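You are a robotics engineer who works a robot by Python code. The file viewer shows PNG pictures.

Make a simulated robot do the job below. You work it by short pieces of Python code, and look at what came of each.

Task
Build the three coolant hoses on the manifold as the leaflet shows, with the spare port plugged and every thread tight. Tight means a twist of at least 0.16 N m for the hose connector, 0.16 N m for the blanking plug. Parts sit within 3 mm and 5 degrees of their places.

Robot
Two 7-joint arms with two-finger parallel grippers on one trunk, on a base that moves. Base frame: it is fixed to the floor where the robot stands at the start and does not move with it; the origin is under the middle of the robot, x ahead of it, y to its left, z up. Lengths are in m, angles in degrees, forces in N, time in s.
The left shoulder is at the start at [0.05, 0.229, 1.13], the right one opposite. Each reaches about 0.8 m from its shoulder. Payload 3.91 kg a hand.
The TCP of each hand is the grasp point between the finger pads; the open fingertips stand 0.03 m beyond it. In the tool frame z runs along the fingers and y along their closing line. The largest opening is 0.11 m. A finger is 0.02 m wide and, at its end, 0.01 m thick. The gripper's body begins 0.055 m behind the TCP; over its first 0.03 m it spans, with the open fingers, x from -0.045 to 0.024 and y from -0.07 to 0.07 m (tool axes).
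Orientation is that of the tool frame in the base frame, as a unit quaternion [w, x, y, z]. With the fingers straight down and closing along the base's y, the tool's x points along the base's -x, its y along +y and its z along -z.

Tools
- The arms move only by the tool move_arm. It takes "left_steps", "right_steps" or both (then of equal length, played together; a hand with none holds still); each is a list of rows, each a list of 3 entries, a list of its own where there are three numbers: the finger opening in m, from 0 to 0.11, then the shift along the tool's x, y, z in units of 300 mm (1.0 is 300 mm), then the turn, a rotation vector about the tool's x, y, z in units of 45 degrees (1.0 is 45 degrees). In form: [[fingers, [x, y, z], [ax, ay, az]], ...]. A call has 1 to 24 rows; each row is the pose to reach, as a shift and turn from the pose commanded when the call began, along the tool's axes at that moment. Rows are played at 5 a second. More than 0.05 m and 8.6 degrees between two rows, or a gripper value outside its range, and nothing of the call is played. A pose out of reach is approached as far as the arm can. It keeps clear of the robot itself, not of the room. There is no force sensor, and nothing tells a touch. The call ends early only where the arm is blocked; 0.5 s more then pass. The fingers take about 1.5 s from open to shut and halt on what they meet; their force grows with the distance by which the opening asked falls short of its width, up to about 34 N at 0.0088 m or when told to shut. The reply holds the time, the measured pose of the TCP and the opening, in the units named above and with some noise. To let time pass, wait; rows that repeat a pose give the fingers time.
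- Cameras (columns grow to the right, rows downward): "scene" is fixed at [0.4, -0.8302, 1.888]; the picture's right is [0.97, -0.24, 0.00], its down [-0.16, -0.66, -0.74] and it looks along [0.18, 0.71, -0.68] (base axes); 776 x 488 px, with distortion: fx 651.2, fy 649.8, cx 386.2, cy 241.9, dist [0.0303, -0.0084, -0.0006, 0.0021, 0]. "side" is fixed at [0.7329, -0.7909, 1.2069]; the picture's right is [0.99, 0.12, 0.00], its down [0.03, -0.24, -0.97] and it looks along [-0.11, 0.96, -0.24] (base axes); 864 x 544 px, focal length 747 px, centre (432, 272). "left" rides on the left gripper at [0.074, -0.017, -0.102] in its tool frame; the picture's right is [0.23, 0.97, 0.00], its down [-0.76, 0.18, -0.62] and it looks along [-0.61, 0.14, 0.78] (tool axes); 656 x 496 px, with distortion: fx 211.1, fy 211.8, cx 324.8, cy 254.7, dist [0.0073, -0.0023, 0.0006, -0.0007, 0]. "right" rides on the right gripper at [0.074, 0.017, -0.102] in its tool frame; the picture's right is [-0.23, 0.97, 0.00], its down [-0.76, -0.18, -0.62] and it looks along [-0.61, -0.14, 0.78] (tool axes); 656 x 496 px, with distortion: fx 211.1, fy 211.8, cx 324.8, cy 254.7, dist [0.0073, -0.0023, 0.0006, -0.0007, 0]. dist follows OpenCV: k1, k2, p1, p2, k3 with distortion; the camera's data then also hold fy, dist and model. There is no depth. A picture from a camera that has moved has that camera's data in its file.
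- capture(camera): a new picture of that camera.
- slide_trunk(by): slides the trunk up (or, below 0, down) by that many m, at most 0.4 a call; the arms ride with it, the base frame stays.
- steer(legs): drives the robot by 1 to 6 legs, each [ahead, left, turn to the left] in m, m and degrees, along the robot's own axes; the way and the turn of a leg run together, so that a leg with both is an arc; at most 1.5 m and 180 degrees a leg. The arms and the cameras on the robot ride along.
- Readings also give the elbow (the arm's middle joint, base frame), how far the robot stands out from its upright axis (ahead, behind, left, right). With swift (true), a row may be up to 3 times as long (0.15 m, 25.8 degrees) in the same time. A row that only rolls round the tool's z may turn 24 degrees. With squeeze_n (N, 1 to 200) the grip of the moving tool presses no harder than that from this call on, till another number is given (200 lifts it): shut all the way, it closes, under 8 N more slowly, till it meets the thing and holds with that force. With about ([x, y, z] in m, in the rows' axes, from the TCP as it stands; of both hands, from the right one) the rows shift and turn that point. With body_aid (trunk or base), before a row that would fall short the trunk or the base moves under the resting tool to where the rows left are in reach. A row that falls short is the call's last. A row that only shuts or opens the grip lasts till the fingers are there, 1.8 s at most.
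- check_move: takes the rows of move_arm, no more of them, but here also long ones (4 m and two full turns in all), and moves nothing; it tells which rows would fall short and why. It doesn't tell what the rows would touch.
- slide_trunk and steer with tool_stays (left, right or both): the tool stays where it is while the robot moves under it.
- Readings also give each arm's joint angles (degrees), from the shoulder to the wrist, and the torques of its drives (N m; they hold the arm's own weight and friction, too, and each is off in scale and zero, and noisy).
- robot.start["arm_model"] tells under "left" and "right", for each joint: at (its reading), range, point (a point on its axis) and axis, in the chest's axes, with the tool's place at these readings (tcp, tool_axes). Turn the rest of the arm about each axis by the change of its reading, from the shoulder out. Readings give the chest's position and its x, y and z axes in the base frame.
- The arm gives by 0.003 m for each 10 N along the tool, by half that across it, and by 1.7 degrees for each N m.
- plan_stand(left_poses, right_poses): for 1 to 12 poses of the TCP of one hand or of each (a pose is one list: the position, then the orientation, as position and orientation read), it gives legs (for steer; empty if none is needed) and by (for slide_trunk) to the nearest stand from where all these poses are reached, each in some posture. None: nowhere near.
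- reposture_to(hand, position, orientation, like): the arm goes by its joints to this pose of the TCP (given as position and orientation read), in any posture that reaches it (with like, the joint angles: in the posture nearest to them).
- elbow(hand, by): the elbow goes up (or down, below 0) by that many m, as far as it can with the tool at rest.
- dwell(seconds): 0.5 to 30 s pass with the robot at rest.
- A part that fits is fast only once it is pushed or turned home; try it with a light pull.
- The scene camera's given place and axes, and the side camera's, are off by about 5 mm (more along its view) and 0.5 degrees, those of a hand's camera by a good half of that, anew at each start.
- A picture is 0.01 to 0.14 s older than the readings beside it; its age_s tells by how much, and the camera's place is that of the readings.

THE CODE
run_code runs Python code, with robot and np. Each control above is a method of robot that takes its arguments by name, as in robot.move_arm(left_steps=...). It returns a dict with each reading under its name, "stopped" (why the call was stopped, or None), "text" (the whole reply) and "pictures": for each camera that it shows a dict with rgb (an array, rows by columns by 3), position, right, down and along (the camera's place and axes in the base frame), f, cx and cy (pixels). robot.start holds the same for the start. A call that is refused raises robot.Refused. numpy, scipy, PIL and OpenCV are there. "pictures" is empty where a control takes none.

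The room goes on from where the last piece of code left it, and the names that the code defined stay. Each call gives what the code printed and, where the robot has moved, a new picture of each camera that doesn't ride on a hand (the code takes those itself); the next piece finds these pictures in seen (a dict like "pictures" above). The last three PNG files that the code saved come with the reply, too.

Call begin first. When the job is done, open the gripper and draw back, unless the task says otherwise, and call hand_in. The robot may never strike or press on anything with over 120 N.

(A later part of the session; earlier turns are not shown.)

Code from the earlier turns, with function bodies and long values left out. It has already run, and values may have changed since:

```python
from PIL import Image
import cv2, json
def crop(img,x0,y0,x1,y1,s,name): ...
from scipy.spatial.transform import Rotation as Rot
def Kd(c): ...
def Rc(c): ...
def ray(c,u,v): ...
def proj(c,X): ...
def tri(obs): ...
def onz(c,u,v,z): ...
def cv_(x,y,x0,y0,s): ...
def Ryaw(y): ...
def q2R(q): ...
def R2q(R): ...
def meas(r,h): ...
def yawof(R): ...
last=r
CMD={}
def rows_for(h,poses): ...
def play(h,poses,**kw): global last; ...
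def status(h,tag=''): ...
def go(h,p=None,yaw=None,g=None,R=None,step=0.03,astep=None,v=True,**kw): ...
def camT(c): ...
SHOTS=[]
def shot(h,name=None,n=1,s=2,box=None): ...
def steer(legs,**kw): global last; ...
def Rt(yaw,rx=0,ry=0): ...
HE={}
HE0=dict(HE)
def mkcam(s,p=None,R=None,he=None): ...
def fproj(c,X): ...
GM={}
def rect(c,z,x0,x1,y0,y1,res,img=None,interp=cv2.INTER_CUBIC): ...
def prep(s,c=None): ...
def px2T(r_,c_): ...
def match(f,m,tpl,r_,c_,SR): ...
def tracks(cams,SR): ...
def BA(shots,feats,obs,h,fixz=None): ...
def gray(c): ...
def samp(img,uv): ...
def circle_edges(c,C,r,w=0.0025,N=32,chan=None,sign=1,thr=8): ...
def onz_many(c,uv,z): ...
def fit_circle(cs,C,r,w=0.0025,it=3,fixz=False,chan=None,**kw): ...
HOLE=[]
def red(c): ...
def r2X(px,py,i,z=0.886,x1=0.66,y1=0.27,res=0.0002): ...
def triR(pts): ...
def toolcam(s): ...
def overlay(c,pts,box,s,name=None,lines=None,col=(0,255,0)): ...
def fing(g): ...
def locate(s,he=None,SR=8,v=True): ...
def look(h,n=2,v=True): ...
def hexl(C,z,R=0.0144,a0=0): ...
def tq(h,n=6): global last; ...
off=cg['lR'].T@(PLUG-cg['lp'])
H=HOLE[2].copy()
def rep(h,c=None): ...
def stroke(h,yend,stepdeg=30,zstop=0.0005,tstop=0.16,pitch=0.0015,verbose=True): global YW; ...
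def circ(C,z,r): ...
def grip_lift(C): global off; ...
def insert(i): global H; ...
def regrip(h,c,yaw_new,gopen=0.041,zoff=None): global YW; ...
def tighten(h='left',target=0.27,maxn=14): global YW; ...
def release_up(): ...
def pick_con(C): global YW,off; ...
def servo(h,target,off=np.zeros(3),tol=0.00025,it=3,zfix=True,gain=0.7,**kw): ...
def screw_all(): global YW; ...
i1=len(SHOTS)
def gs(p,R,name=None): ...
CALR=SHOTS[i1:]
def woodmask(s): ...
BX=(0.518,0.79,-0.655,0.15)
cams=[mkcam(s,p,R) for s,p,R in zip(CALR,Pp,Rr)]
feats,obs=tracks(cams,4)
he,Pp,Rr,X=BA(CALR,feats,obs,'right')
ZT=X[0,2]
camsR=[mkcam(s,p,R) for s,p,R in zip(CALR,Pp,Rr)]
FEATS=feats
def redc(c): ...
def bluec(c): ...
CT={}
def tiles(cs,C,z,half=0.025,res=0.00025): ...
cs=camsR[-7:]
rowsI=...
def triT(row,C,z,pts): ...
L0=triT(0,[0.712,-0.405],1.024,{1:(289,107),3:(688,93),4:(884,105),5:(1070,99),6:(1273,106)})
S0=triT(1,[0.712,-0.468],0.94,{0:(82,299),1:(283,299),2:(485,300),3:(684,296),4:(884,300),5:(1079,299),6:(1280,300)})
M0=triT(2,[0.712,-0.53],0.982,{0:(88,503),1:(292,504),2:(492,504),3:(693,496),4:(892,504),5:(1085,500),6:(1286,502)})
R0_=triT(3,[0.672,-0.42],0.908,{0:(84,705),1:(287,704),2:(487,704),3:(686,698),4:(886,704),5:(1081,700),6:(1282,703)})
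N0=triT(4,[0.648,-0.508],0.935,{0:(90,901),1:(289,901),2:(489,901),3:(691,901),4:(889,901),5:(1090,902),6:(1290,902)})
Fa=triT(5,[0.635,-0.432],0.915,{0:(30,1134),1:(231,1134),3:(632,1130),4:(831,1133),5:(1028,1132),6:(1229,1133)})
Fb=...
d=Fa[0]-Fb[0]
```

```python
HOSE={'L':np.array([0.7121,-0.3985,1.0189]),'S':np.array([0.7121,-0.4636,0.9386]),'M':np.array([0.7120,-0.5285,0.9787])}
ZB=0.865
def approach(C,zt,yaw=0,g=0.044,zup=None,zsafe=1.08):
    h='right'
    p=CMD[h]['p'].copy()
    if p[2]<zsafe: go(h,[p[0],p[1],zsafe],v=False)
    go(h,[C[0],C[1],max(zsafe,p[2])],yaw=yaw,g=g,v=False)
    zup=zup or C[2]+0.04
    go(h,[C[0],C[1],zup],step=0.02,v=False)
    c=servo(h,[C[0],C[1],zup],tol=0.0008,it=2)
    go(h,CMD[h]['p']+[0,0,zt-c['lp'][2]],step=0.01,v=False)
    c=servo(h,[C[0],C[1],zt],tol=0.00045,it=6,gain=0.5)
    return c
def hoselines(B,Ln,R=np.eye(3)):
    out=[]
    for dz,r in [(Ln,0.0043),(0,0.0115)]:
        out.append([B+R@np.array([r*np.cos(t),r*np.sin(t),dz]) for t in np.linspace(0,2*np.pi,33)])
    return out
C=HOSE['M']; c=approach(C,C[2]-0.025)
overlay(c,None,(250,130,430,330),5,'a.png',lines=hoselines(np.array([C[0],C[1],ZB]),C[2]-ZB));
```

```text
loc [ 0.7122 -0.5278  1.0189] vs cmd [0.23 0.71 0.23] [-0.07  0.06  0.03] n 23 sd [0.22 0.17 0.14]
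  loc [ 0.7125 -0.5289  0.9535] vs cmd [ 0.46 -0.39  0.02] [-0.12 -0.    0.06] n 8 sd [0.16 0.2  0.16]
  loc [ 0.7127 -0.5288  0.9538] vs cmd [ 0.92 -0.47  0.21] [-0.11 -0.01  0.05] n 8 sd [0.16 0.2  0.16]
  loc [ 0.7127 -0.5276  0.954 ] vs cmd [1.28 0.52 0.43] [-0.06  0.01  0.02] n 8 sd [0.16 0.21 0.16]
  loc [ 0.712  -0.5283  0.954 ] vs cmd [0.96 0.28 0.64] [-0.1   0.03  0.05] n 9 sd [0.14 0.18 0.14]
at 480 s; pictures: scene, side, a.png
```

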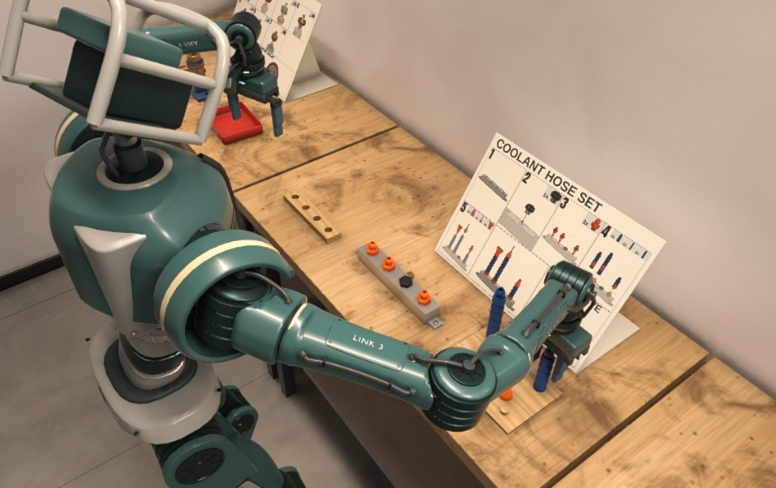

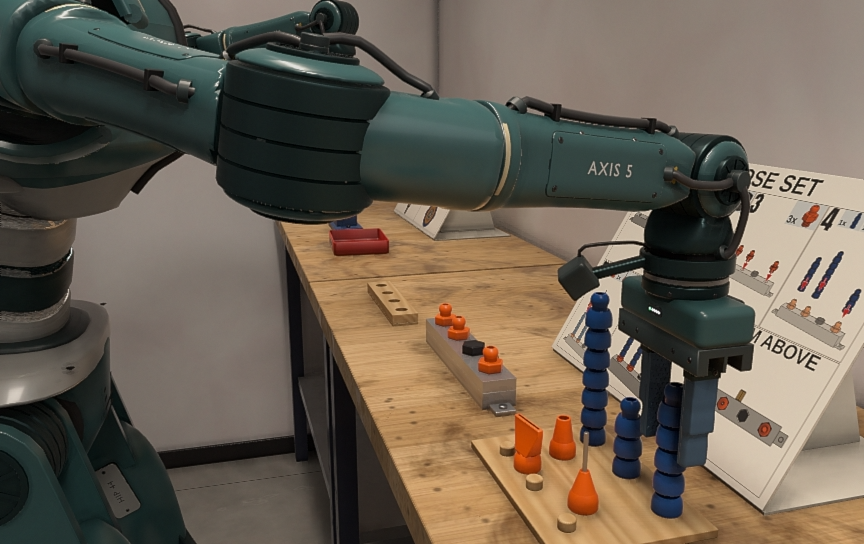

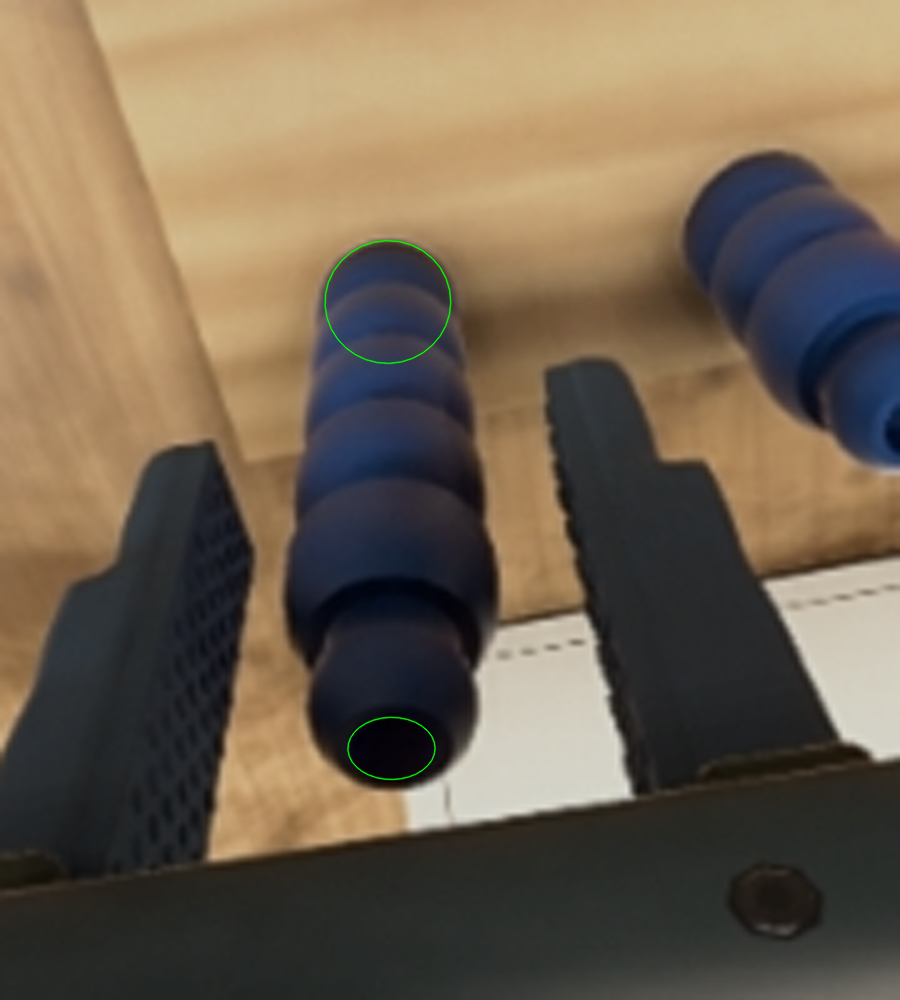

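```python
def grab(B,Ln,lines,box=(250,130,430,330)):
    global off,Roff
    h='right'
    go(h,g=0.0,v=False,squeeze_n=10); cg=look(h); print('g',last[h+'_opening'])
    go(h,g=0.0,v=False,squeeze_n=200); robot.dwell(seconds=0.5); cg=look(h)
    off=cg['lR'].T@(B-cg['lp']); Roff=cg['lR'].T; print('off',off,'g',last[h+'_opening'])
    a=overlay(cg,None,box,4,lines=lines(B,Ln))
    go(h,CMD[h]['p']+[0,0,0.004],step=0.002,v=False); c=look(h); status(h)
    go(h,CMD[h]['p']+[0,0,0.016],step=0.004,v=False)
    c=look(h); status(h)
    b=overlay(c,None,box,4,lines=lines(c['lp']+c['lR']@off,Ln,c['lR']@Roff))
    Image.fromarray(np.hstack([a,b])).save('a.png')
    return c
LN=C[2]-ZB
c=grab(np.array([C[0],C[1],ZB]),LN,hoselines)
s=shot('side','b.png',n=3,s=5,box=(600,330,740,530))
```

```text
loc [ 0.7119 -0.5284  0.954 ] vs cmd [0.79 0.23 0.56] [-0.05  0.03  0.06] n 10 sd [0.14 0.16 0.13]
g 0.0244
  loc [ 0.7118 -0.5284  0.9539] vs cmd [0.77 0.2  0.48] [-0.04  0.04  0.06] n 11 sd [0.14 0.15 0.13]
off [-0.0002 -0.      0.0889] g 0.0234
  loc [ 0.7119 -0.5282  0.9571] vs cmd [ 0.87  0.38 -0.31] [-0.05  0.06  0.06] n 12 sd [0.15 0.16 0.13]
 r cmd [ 0.7111 -0.5286  0.9574] yaw -0.0 err mm [ 0.9  1.4 -0.2] rot [ 0.   -0.    0.07] open 0.0234 j [71.9, 56.2, -78.7, 72.6, 81.6, -83.5, 16.0] tq [14.43, 3.08, 6.82, 1.28, -0.07, -0.14, 0.0]
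  loc [ 0.7121 -0.5289  0.9733] vs cmd [ 1.04 -0.34 -0.1 ] [-0.01 -0.01  0.09] n 18 sd [0.16 0.15 0.12]
 r cmd [ 0.7111 -0.5286  0.9734] yaw -0.0 err mm [-0.3 -0.1  0.3] rot [ 0.   -0.    0.07] open 0.0234 j [73.3, 56.7, -77.9, 73.5, 81.9, -85.6, 16.2] tq [13.67, 3.4, 6.88, 1.07, -0.18, -0.07, 0.01]
at 485 s; pictures: scene, side, a.png, b.png
```

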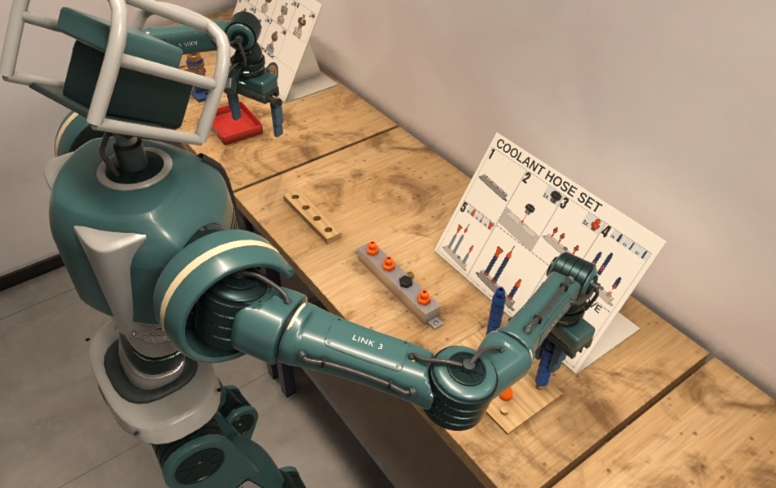

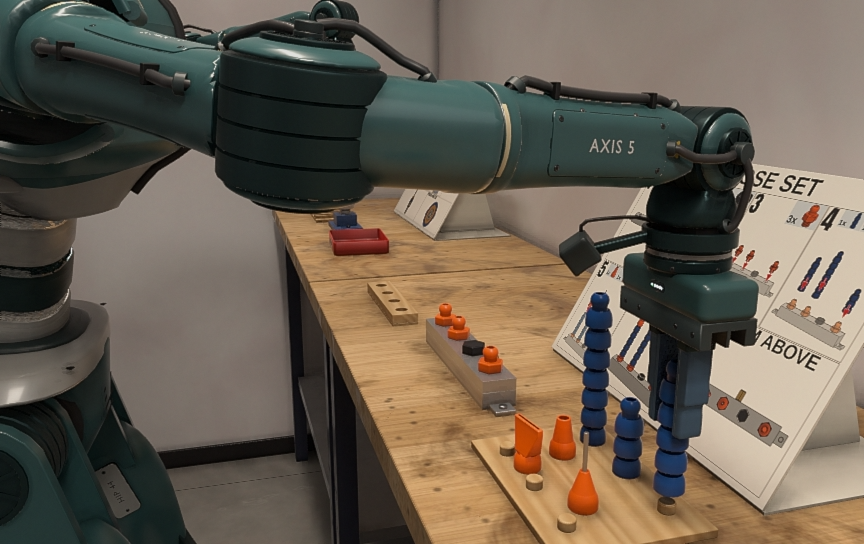

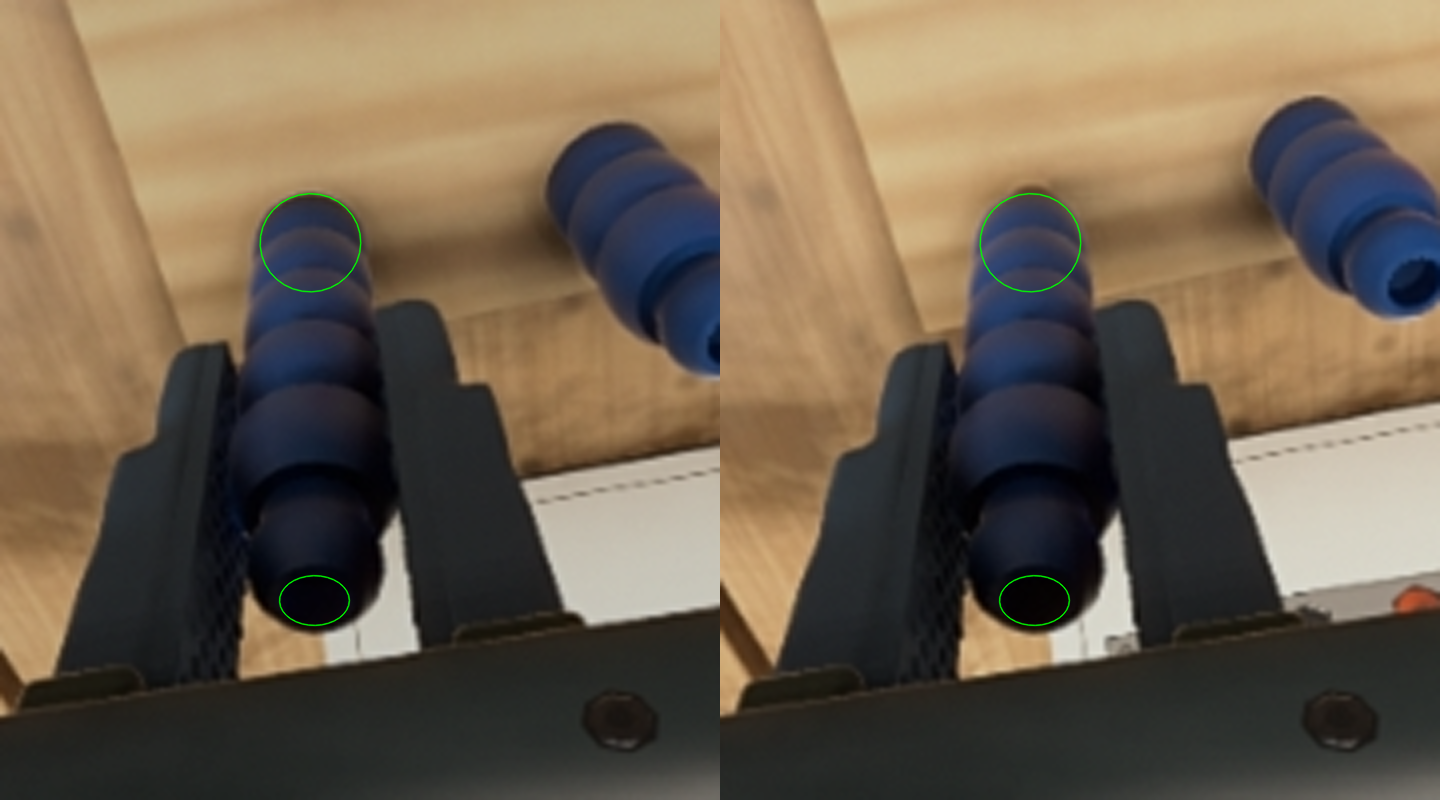

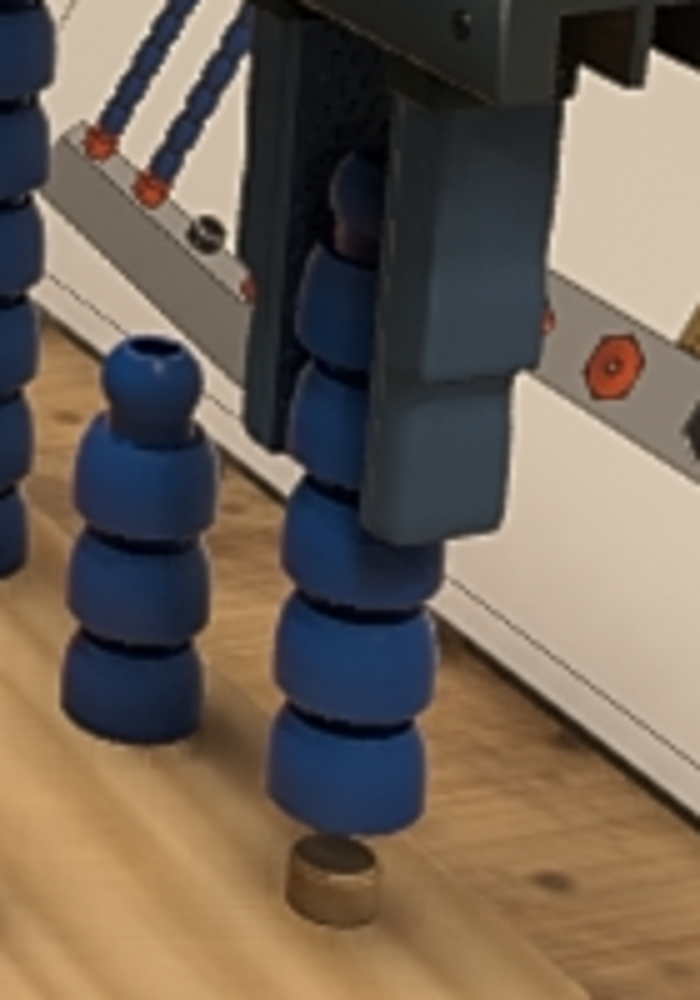

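```python
def carry(T,zb,xlane=0.62,yaw=None):
    h='right'; p=CMD[h]['p'].copy(); z=zb+off[2]
    go(h,[p[0],p[1],z],step=0.02,v=False)
    go(h,[xlane,p[1],z],v=False)
    go(h,[xlane,T[1],z],yaw=yaw,v=False)
    go(h,[T[0],T[1],z],step=0.02,v=False)
def center(T,dz=0.004):
    h='right'
    go(h,[T[0],T[1],T[2]+dz+off[2]],step=0.01,v=False)
    return servo(h,T+[0,0,dz],off,tol=0.0004,it=4,gain=0.6)
def press(n,dz=0.002,maxlag=0.004,lat=0.4):
    h='right'; c=look(h,v=False)
    for k in range(n):
        e=H-(c['lp']+c['lR']@off); lag=(c['lp']-c['cp'])[2]
        f=lat if lag<0.0018 else 0
        go(h,CMD[h]['p']+[f*e[0],f*e[1],-dz],v=False); c=rep(h)
        if (c['lp']-c['cp'])[2]>maxlag: break
    return c
H=CT[0].copy()
carry(H,0.965)
c=center(H)
T0=tq('right',4); print(T0)
c=press(10)
overlay(c,None,(250,130,430,330),4,'a.png',lines=hoselines(c['lp']+c['lR']@off,LN,c['lR']@Roff))
s=shot('side','b.png',n=3,s=8,box=(400,230,510,350))
```

```text
loc [ 0.6585 -0.0726  1.0152] vs cmd [1.13 0.56 1.44] [0.26 0.03 0.06] n 37 sd [0.17 0.14 0.14]
  loc [ 0.6576 -0.0717  1.0138] vs cmd [0.97 2.06 0.89] [0.25 0.   0.05] n 38 sd [0.17 0.14 0.12]
  loc [ 0.6568 -0.074   1.0137] vs cmd [0.41 0.9  0.83] [ 0.29 -0.09  0.1 ] n 35 sd [0.17 0.13 0.12]
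[15.715  -0.7875  7.0075  1.59   -0.085  -0.0025  0.005 ]
  yaw 360 part-H [-0.21 -0.34  2.78] lag [0.5 0.9 1.7] rot [ 0.25 -0.01  0.06] n 37 g 0.0234 tq [15.27, -0.68, 6.88, 1.26, -0.13, 0.1, -0.06] j7 72.2
  yaw 360 part-H [ 0.68 -0.86 -0.12] lag [1.3 0.2 0.8] rot [ 0.23 -0.02  0.08] n 38 g 0.0234 tq [15.44, -0.48, 6.78, 1.55, -0.1, 0.03, 0.03] j7 71.9
  yaw 360 part-H [-0.12 -0.44 -1.47] lag [0.7 0.3 1.4] rot [ 0.24 -0.05  0.04] n 37 g 0.0234 tq [15.09, -1.04, 6.72, 1.81, -0.14, 0.14, 0.06] j7 72.1
  yaw 360 part-H [-0.12  0.37 -3.58] lag [0.6 0.9 1.3] rot [ 0.24 -0.05  0.08] n 37 g 0.0234 tq [15.22, -0.23, 7.44, 1.41, -0.05, 0.04, 0.05] j7 72.0
  yaw 360 part-H [ 0.06  0.2  -6.07] lag [0.8 0.9 0.8] rot [ 0.26 -0.03  0.06] n 38 g 0.0234 tq [15.41, -1.23, 6.64, 1.27, -0.14, 0.06, -0.01] j7 72.0
  yaw 360 part-H [ 0.09  0.27 -7.37] lag [0.8 1.1 1.5] rot [ 0.24 -0.05  0.08] n 39 g 0.0234 tq [15.18, -1.19, 6.52, 1.15, -0.15, 0.03, 0.01] j7 71.9
  yaw 360 part-H [ 0.24  0.28 -9.67] lag [1.1 1.2 1.2] rot [ 0.23 -0.03  0.09] n 37 g 0.0234 tq [15.81, -1.05, 6.66, 1.44, -0.09, 0.01, 0.04] j7 71.9
  yaw 360 part-H [  0.31   0.2  -11.83] lag [1.3 1.2 1.1] rot [ 0.26 -0.    0.08] n 38 g 0.0234 tq [15.45, -1.42, 6.73, 1.24, -0.15, 0.05, 0.0] j7 71.8
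  yaw 360 part-H [  0.23   0.2  -12.99] lag [1.3 1.3 1.9] rot [ 0.25 -0.04  0.08] n 37 g 0.0234 tq [15.32, -1.36, 7.0, 1.22, -0.2, 0.06, -0.03] j7 71.8
  yaw 360 part-H [ -0.22   0.03 -13.12] lag [0.9 1.2 3.8] rot [ 0.17 -0.    0.09] n 37 g 0.0234 tq [12.91, -0.92, 5.35, 0.98, -0.05, 0.14, -0.04] j7 71.7
at 502 s; pictures: scene, side, a.png, b.png
```

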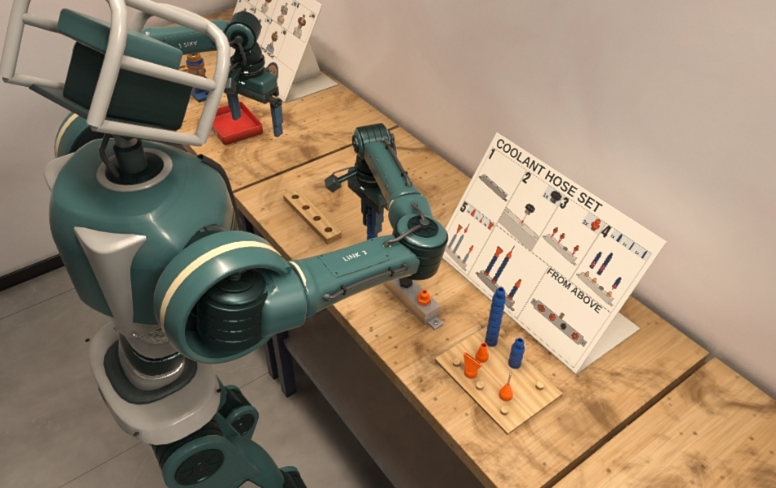

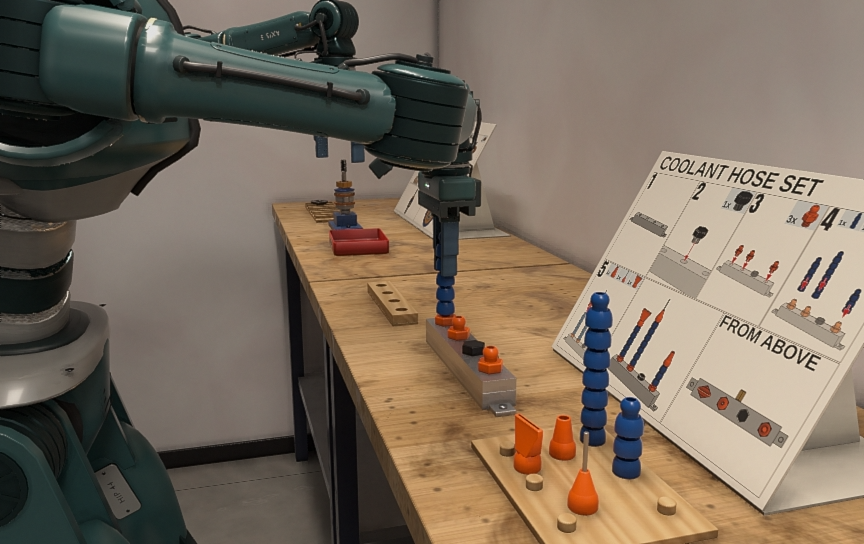

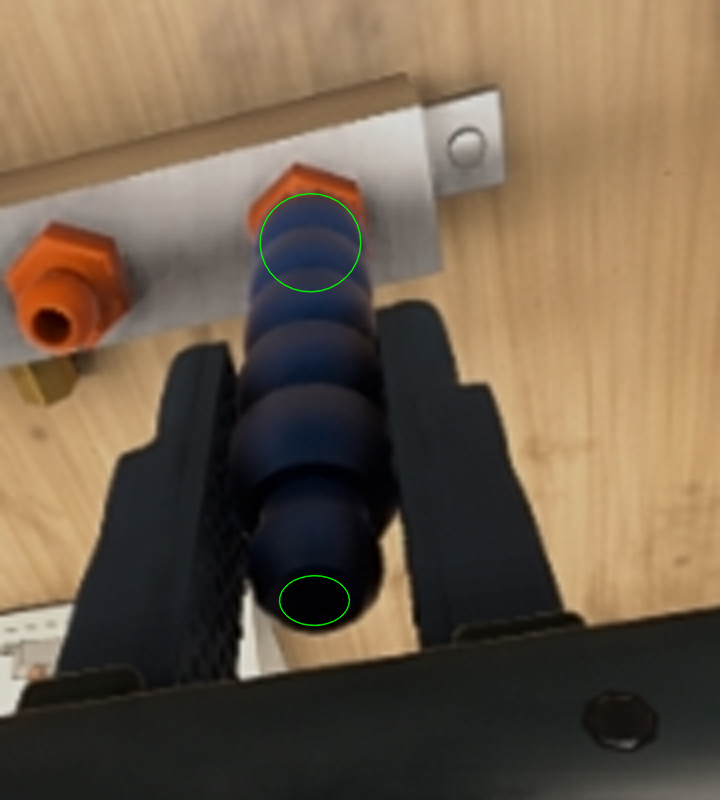

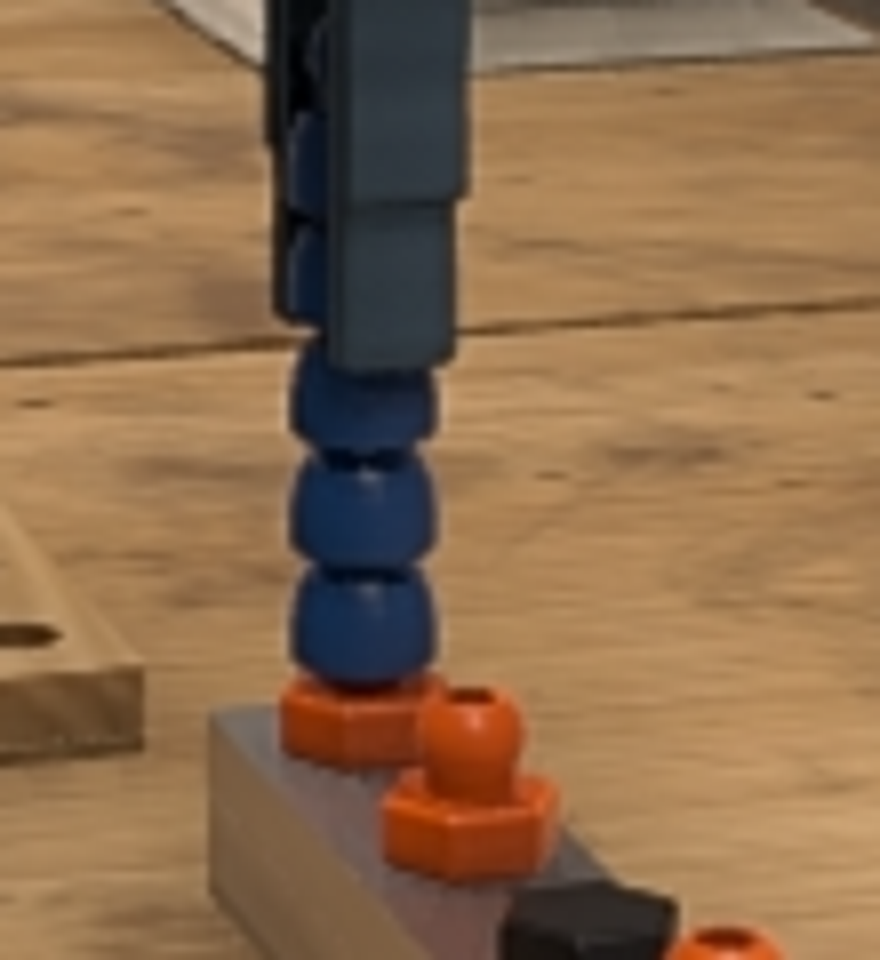

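```python
c=press(5,dz=0.0015,maxlag=0.011)
overlay(c,None,(250,130,430,330),4,'a.png',lines=hoselines(c['lp']+c['lR']@off,LN,c['lR']@Roff))
s=shot('side','b.png',n=3,s=8,box=(400,230,510,350))
```

```text
yaw 360 part-H [ -0.25   0.04 -13.1 ] lag [0.7 1.2 5.3] rot [ 0.16 -0.07  0.09] n 37 g 0.0234 tq [11.39, 0.11, 4.4, 1.52, 0.05, -0.11, 0.02] j7 71.8
  yaw 360 part-H [ -0.21   0.02 -13.12] lag [0.9 1.1 6.8] rot [ 0.21 -0.01  0.09] n 37 g 0.0234 tq [10.65, -0.35, 3.55, 0.83, -0.03, -0.05, -0.04] j7 71.8
  yaw 360 part-H [ -0.21   0.03 -13.1 ] lag [0.8 1.2 8.3] rot [ 0.21 -0.03  0.09] n 37 g 0.0234 tq [9.41, -0.89, 2.41, 1.1, -0.05, 0.07, -0.06] j7 71.7
  yaw 360 part-H [ -0.19   0.03 -13.14] lag [0.9 1.2 9.7] rot [ 0.2  -0.03  0.09] n 37 g 0.0234 tq [7.92, -0.9, 1.85, 0.58, -0.04, 0.14, -0.03] j7 71.7
  yaw 360 part-H [ -0.21   0.04 -13.14] lag [ 0.8  1.2 11.2] rot [ 0.18 -0.07  0.09] n 37 g 0.0234 tq [6.92, -0.82, 0.94, 0.37, -0.02, 0.25, -0.02] j7 71.6
at 504 s; pictures: scene, side, a.png, b.png
```

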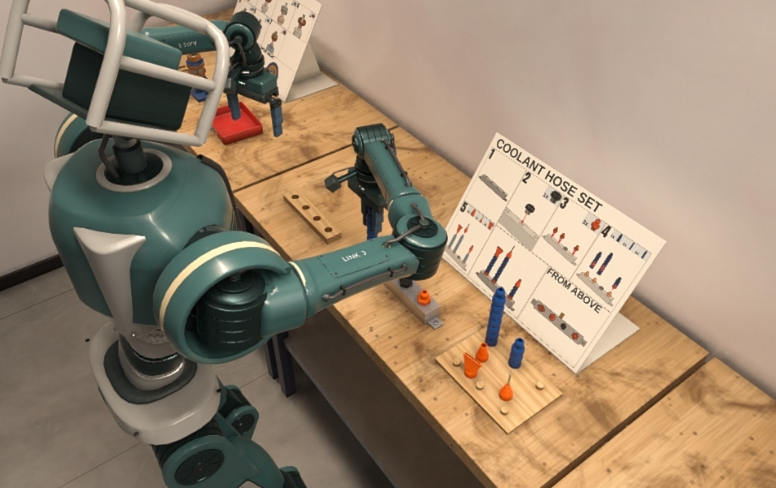

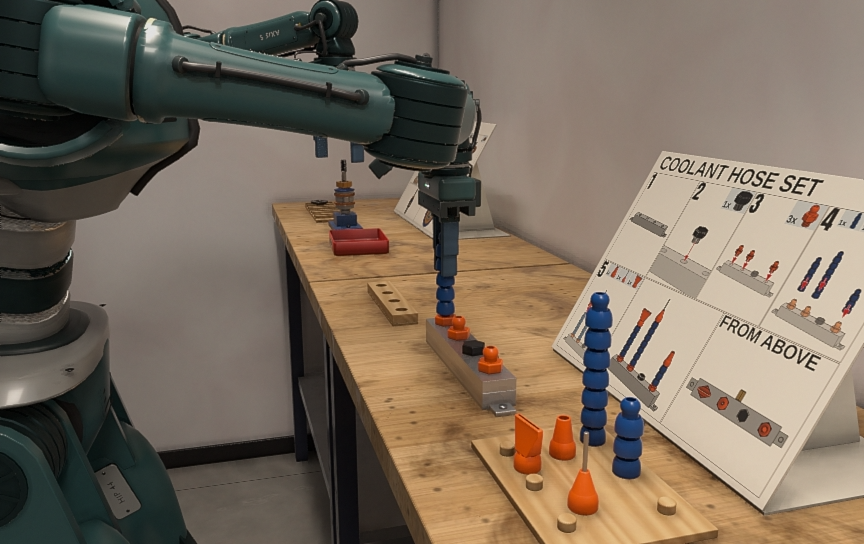

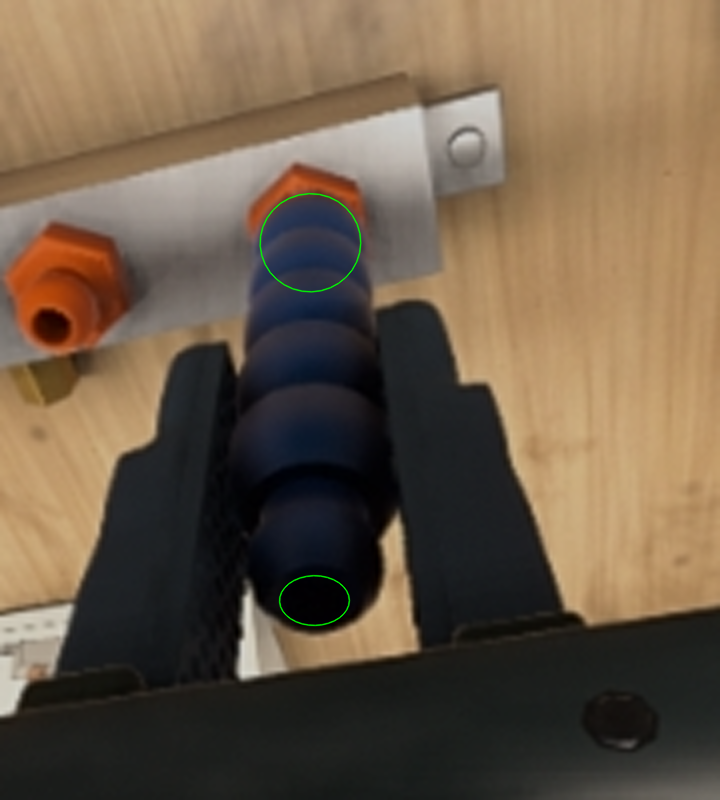

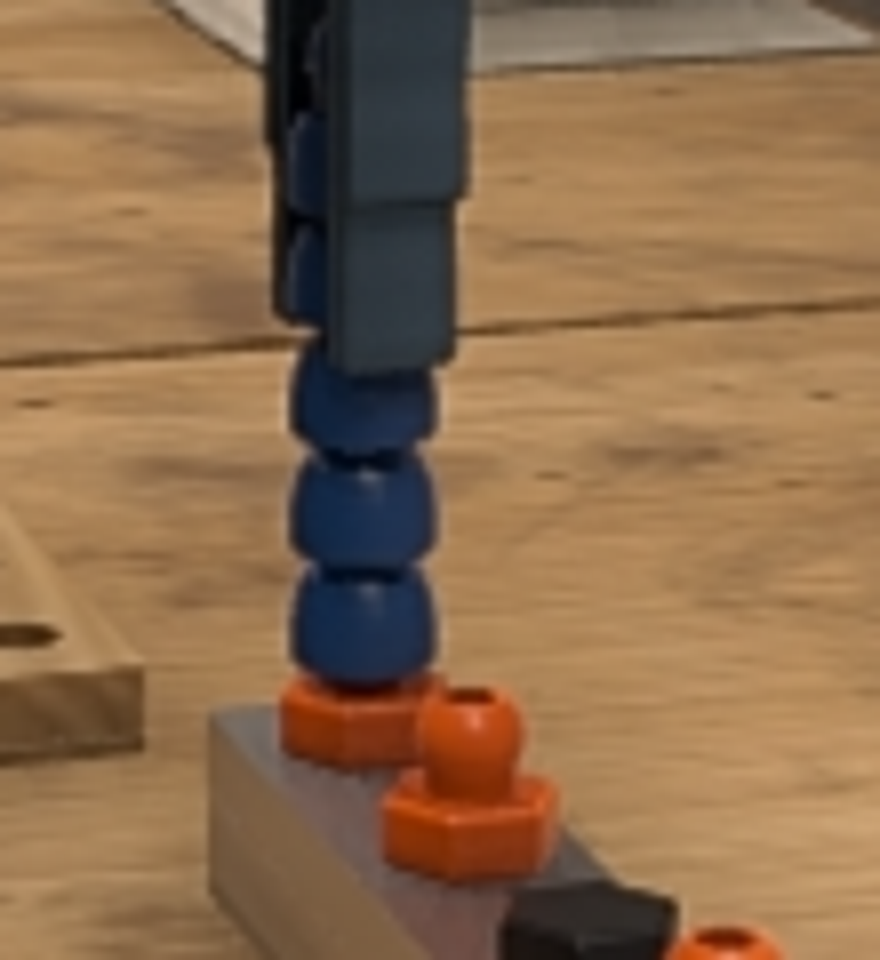

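```python
def pulltest(n=2,dz=0.0015,free=0.0012):
    h='right'; c=look(h,v=False); lag=(c['lp']-c['cp'])[2]
    go(h,CMD[h]['p']+[0,0,lag-free],step=0.004,v=False); c=rep(h); z0=c['lp'][2]
    for k in range(n):
        go(h,CMD[h]['p']+[0,0,dz],v=False); c=rep(h)
    print('rose by %.2f mm'%((c['lp'][2]-z0)*1e3))
    return c
c=pulltest(2)
```

```text
yaw 360 part-H [ -0.2    0.04 -13.07] lag [0.9 1.1 1.3] rot [0.24 0.   0.11] n 37 g 0.0234 tq [15.54, 0.59, 7.09, 1.43, -0.2, -0.42, -0.03] j7 71.8
  yaw 360 part-H [ -0.2    0.04 -13.1 ] lag [ 0.9  1.1 -0.3] rot [0.25 0.02 0.09] n 37 g 0.0234 tq [16.55, -0.4, 7.16, 1.81, 0.12, -0.57, 0.04] j7 71.8
  yaw 360 part-H [ -0.18   0.04 -13.08] lag [ 0.9  1.2 -1.8] rot [0.22 0.03 0.08] n 37 g 0.0234 tq [18.23, -1.19, 8.35, 1.49, 0.05, -0.37, -0.06] j7 71.8
rose by -0.01 mm
at 505 s; pictures: scene, side
```

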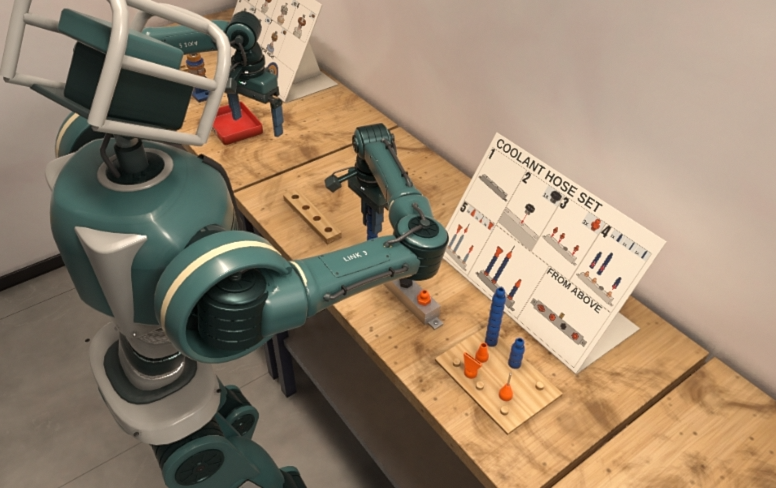

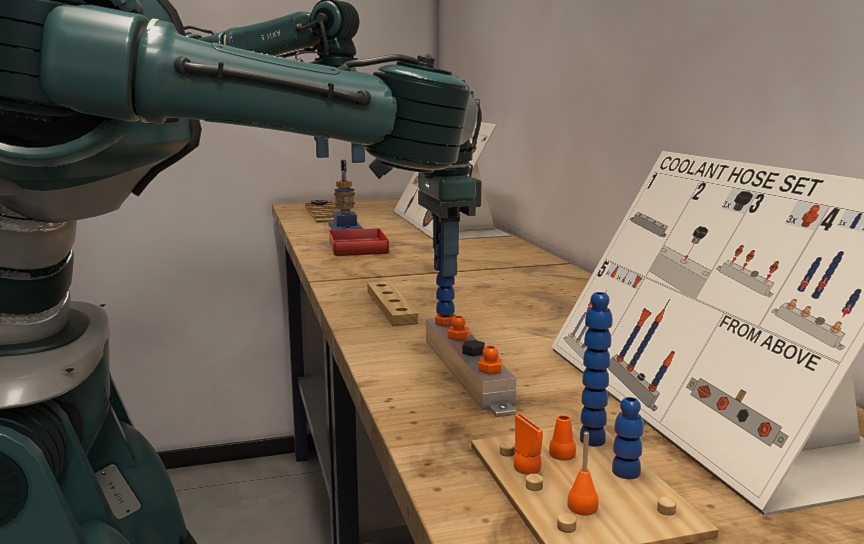

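```python
def letgo(c,up,g=0.044,free=0.0012):
    h='right'; lag=(c['lp']-c['cp'])[2]
    go(h,CMD[h]['p']+[0,0,lag-free],v=False)
    go(h,g=g,v=False)
    go(h,CMD[h]['p']+[0,0,up],step=0.012,v=False)
    return look(h)
c=letgo(c,0.075)
a=overlay(c,None,(250,100,430,300),4,'c.png',lines=hoselines(H-[0,0,0.0131],LN))
C=HOSE['L']; LN=C[2]-ZB
c=approach(C,C[2]-0.025,zsafe=1.09)
overlay(c,None,(250,130,430,330),4,'b.png',lines=hoselines(np.array([C[0],C[1],ZB]),LN));
c=grab(np.array([C[0],C[1],ZB]),LN,hoselines)
```

```text
loc [ 0.6573 -0.0741  1.0717] vs cmd [1.19 0.48 1.24] [0.2  0.17 0.1 ] n 41 sd [0.25 0.22 0.2 ]
  loc [ 0.7139 -0.3983  1.0595] vs cmd [1.78 0.19 0.55] [0.18 0.18 0.04] n 49 sd [0.17 0.13 0.07]
  loc [ 0.7123 -0.3983  1.0596] vs cmd [1.49 0.34 1.04] [0.19 0.1  0.08] n 51 sd [0.17 0.12 0.07]
  loc [ 0.7127 -0.3985  0.9936] vs cmd [1.83 0.12 0.76] [0.17 0.17 0.07] n 36 sd [0.12 0.1  0.05]
  loc [ 0.7128 -0.3986  0.9935] vs cmd [2.21 0.06 0.52] [0.2  0.17 0.05] n 36 sd [0.12 0.1  0.05]
  loc [ 0.7119 -0.3978  0.9935] vs cmd [1.67 0.78 0.34] [0.2  0.13 0.05] n 38 sd [0.12 0.1  0.06]
  loc [ 0.7118 -0.3979  0.9935] vs cmd [1.52 1.07 0.09] [0.18 0.14 0.05] n 38 sd [0.12 0.1  0.06]
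  loc [ 0.7124 -0.3988  0.9933] vs cmd [ 1.98  0.44 -0.29] [0.2  0.16 0.04] n 36 sd [0.12 0.1  0.06]
  loc [ 0.7113 -0.3988  0.9946] vs cmd [0.98 0.3  0.76] [0.22 0.11 0.05] n 36 sd [0.12 0.1  0.06]
  loc [ 0.7119 -0.3995  0.9944] vs cmd [ 1.2  -0.58  0.87] [0.2  0.16 0.05] n 37 sd [0.12 0.1  0.06]
  loc [ 0.7121 -0.3993  0.9946] vs cmd [ 1.35 -0.39  1.09] [0.19 0.14 0.07] n 41 sd [0.12 0.09 0.05]
g 0.0246
  loc [ 0.712  -0.3993  0.9946] vs cmd [ 1.29 -0.38  1.11] [0.18 0.12 0.07] n 41 sd [0.12 0.09 0.05]
off [-0.0004  0.0004  0.1296] g 0.024
  loc [ 0.7118 -0.3992  0.9975] vs cmd [ 1.12 -0.29 -0.  ] [0.19 0.09 0.05] n 38 sd [0.12 0.1  0.06]
 r cmd [ 0.7107 -0.399   0.9975] yaw 0.0 err mm [-0.3  0.2  1.1] rot [0.13 0.09 0.07] open 0.024 j [74.2, 47.3, -76.4, 84.4, 79.5, -90.7, 35.8] tq [14.69, 1.92, 7.2, 2.07, -0.05, -0.13, 0.02]
  loc [ 0.7119 -0.3992  1.0139] vs cmd [ 1.2  -0.26  0.35] [0.2  0.06 0.04] n 41 sd [0.14 0.1  0.06]
 r cmd [ 0.7107 -0.399   1.0135] yaw 0.0 err mm [ 0.3 -0.6  1.1] rot [ 0.11 -0.02  0.07] open 0.024 j [75.6, 47.5, -75.6, 84.9, 80.2, -92.7, 36.0] tq [14.91, 2.01, 7.23, 1.43, 0.0, -0.11, -0.03]
at 522 s; pictures: scene, side, c.png, b.png, a.png
```

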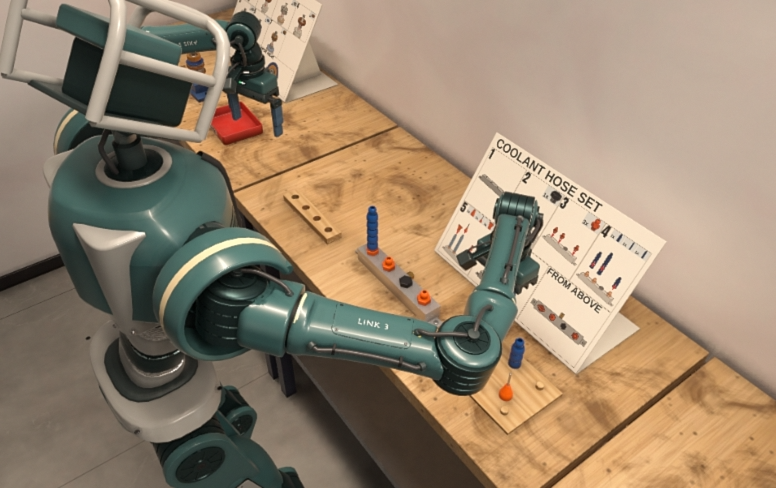

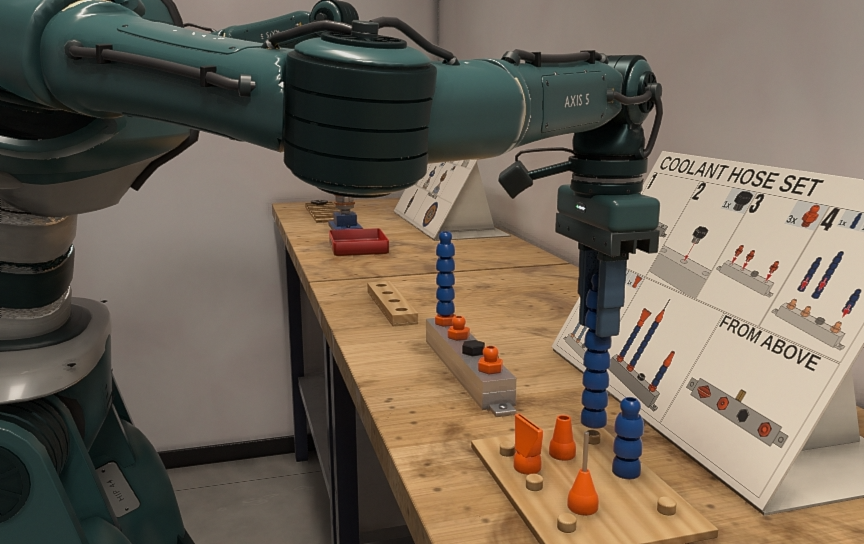

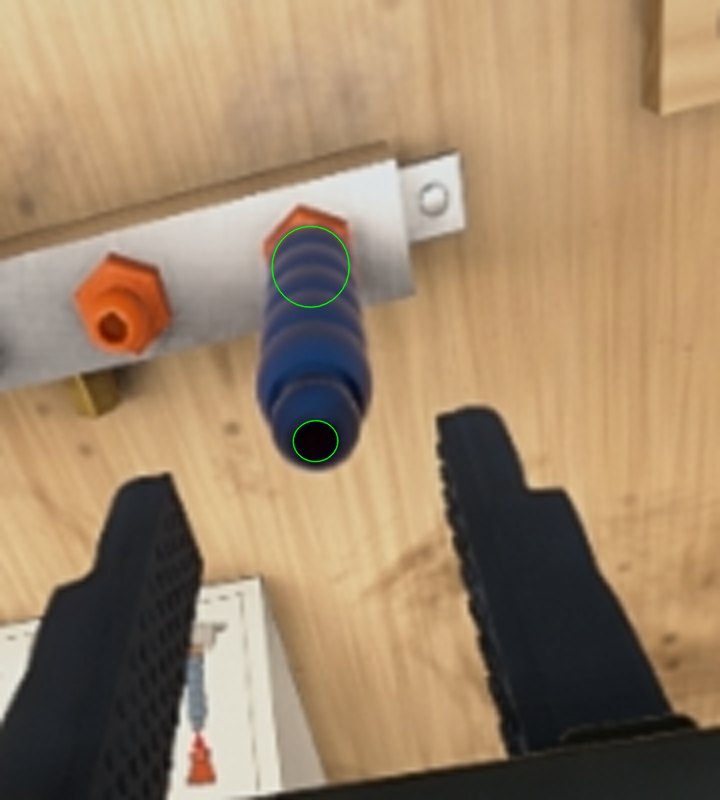

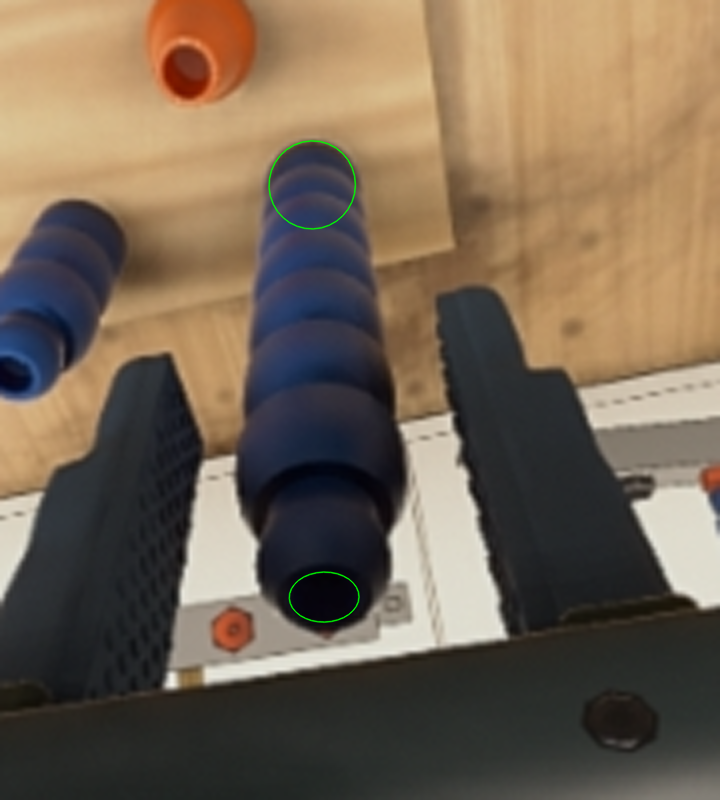

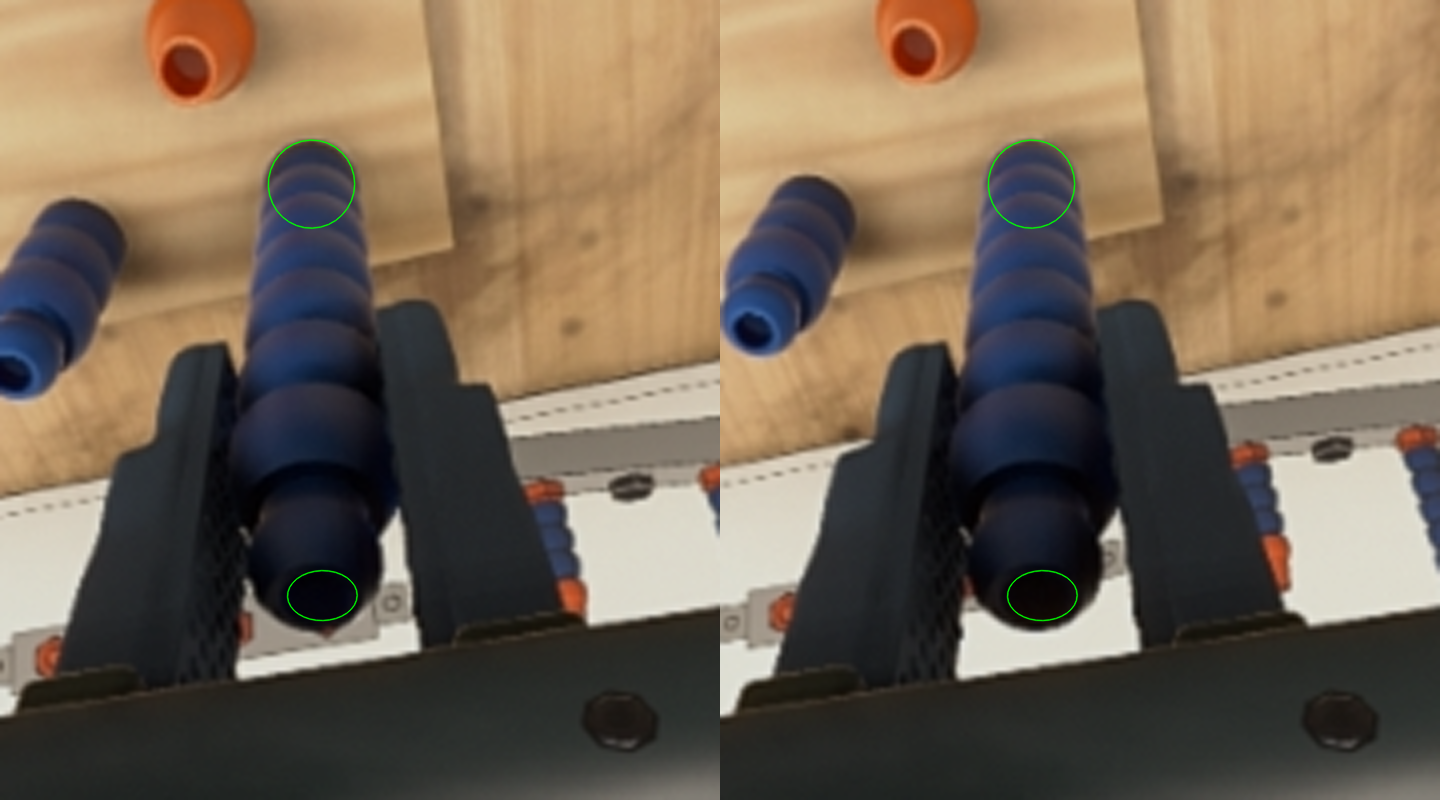

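```python
H=CT[1].copy()
carry(H,0.95,xlane=0.657)
c=center(H)
c=press(11,maxlag=0.0035)
d=(c['lp']+c['lR']@off-H)[2]
if d<-0.011:
    c=press(5,dz=0.0018,maxlag=0.0105)
    c=pulltest(2)
overlay(c,None,(250,130,430,330),4,'a.png',lines=hoselines(c['lp']+c['lR']@off,LN,c['lR']@Roff))
s=shot('side','b.png',n=3,s=7,box=(400,210,520,360))
```

```text
loc [ 0.6575 -0.1325  1.0548] vs cmd [0.17 0.92 0.2 ] [0.22 0.15 0.12] n 38 sd [0.21 0.18 0.11]
  loc [ 0.6574 -0.1338  1.0548] vs cmd [0.13 0.67 0.31] [0.23 0.06 0.14] n 38 sd [0.21 0.17 0.1 ]
  loc [ 0.6573 -0.1339  1.0547] vs cmd [0.19 0.89 0.27] [0.24 0.06 0.15] n 38 sd [0.21 0.17 0.1 ]
  loc [ 0.6582 -0.1344  1.0553] vs cmd [1.22 0.73 0.91] [0.22 0.1  0.17] n 38 sd [0.21 0.17 0.1 ]
  loc [ 0.6579 -0.1341  1.0553] vs cmd [1.51 0.94 1.37] [0.24 0.13 0.1 ] n 38 sd [0.21 0.17 0.1 ]
  yaw 0 part-H [-0.12  0.17  2.8 ] lag [1.  1.  1.5] rot [0.22 0.13 0.12] n 39 g 0.024 tq [15.29, -0.8, 6.99, 1.25, -0.14, 0.05, -0.03] j7 70.4
  yaw 0 part-H [-0.64 -0.54  0.75] lag [0.4 0.3 1.4] rot [0.23 0.11 0.14] n 38 g 0.024 tq [15.25, -0.22, 7.28, 1.28, -0.09, 0.0, 0.01] j7 70.5
  yaw 0 part-H [ 0.79 -0.57 -1.59] lag [1.6 0.1 1.1] rot [0.22 0.11 0.13] n 38 g 0.024 tq [15.39, -0.59, 7.06, 1.4, -0.18, 0.09, -0.02] j7 70.1
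  yaw 0 part-H [ 0.04  0.02 -2.86] lag [1.1 0.4 1.8] rot [0.25 0.08 0.14] n 38 g 0.024 tq [15.95, -0.84, 6.91, 1.36, -0.16, 0.09, 0.02] j7 70.3
  yaw 0 part-H [-0.53 -0.64 -5.2 ] lag [ 0.5 -0.2  1.4] rot [0.22 0.09 0.15] n 37 g 0.024 tq [15.24, -0.08, 7.02, 1.3, -0.11, 0.03, 0.01] j7 70.4
  yaw 0 part-H [ 0.03  0.16 -7.5 ] lag [0.9 0.4 1.1] rot [0.2  0.1  0.14] n 37 g 0.024 tq [15.05, -0.45, 7.01, 1.56, -0.12, 0.12, 0.02] j7 70.2
  yaw 0 part-H [ 0.18  0.37 -9.97] lag [1.2 0.7 0.7] rot [0.19 0.15 0.15] n 37 g 0.024 tq [15.08, -0.1, 7.1, 1.5, -0.1, 0.09, 0.02] j7 70.2
  yaw 0 part-H [ -0.38  -0.07 -11.88] lag [0.6 0.1 0.8] rot [0.31 0.09 0.15] n 38 g 0.024 tq [14.85, 0.22, 7.05, 1.63, -0.1, -0.01, 0.05] j7 70.2
  yaw 0 part-H [ -0.06   0.01 -13.13] lag [ 1.1 -0.1  1.5] rot [0.45 0.26 0.16] n 36 g 0.024 tq [15.22, -0.77, 6.79, 1.31, -0.33, -0.21, 0.04] j7 70.0
  yaw 0 part-H [ -0.14  -0.   -14.02] lag [0.6 0.1 2.6] rot [0.34 0.1  0.14] n 37 g 0.024 tq [15.48, -0.51, 6.39, 1.3, -0.24, -0.18, 0.06] j7 70.1
  yaw 0 part-H [ -0.27   0.47 -13.54] lag [0.5 1.1 5.1] rot [0.1  0.09 0.14] n 37 g 0.024 tq [11.95, 0.18, 4.71, 0.61, -0.2, 0.1, -0.05] j7 70.1
  yaw 0 part-H [ -0.29   0.49 -13.55] lag [0.5 1.1 6.9] rot [0.14 0.1  0.15] n 36 g 0.024 tq [10.79, 0.4, 3.51, 0.27, -0.44, -0.11, -0.08] j7 70.1
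  yaw 0 part-H [ -0.28   0.51 -13.51] lag [0.4 1.1 8.7] rot [0.14 0.05 0.14] n 36 g 0.024 tq [9.55, 0.77, 2.47, -0.03, -0.35, -0.07, -0.07] j7 70.1
  yaw 0 part-H [ -0.25   0.51 -13.54] lag [ 0.6  1.1 10.5] rot [0.13 0.11 0.14] n 36 g 0.024 tq [9.41, 0.02, 2.23, 0.2, -0.44, 0.3, -0.01] j7 70.0
  yaw 0 part-H [ -0.3    0.5  -13.47] lag [0.6 1.1 1.3] rot [0.14 0.17 0.16] n 36 g 0.024 tq [15.28, 1.35, 6.87, 1.23, -0.44, -0.36, 0.05] j7 70.1
  yaw 0 part-H [ -0.29   0.54 -13.47] lag [ 0.6  1.2 -0.2] rot [0.12 0.16 0.16] n 36 g 0.024 tq [17.73, 0.04, 7.77, 1.34, -0.7, -0.49, 0.05] j7 70.2
  yaw 0 part-H [ -0.24   0.49 -13.52] lag [ 0.8  1.2 -1.8] rot [0.09 0.2  0.15] n 37 g 0.024 tq [18.58, 0.39, 8.92, 1.46, -0.58, -0.51, 0.05] j7 70.1
rose by -0.05 mm
at 538 s; pictures: scene, side, a.png, b.png
```

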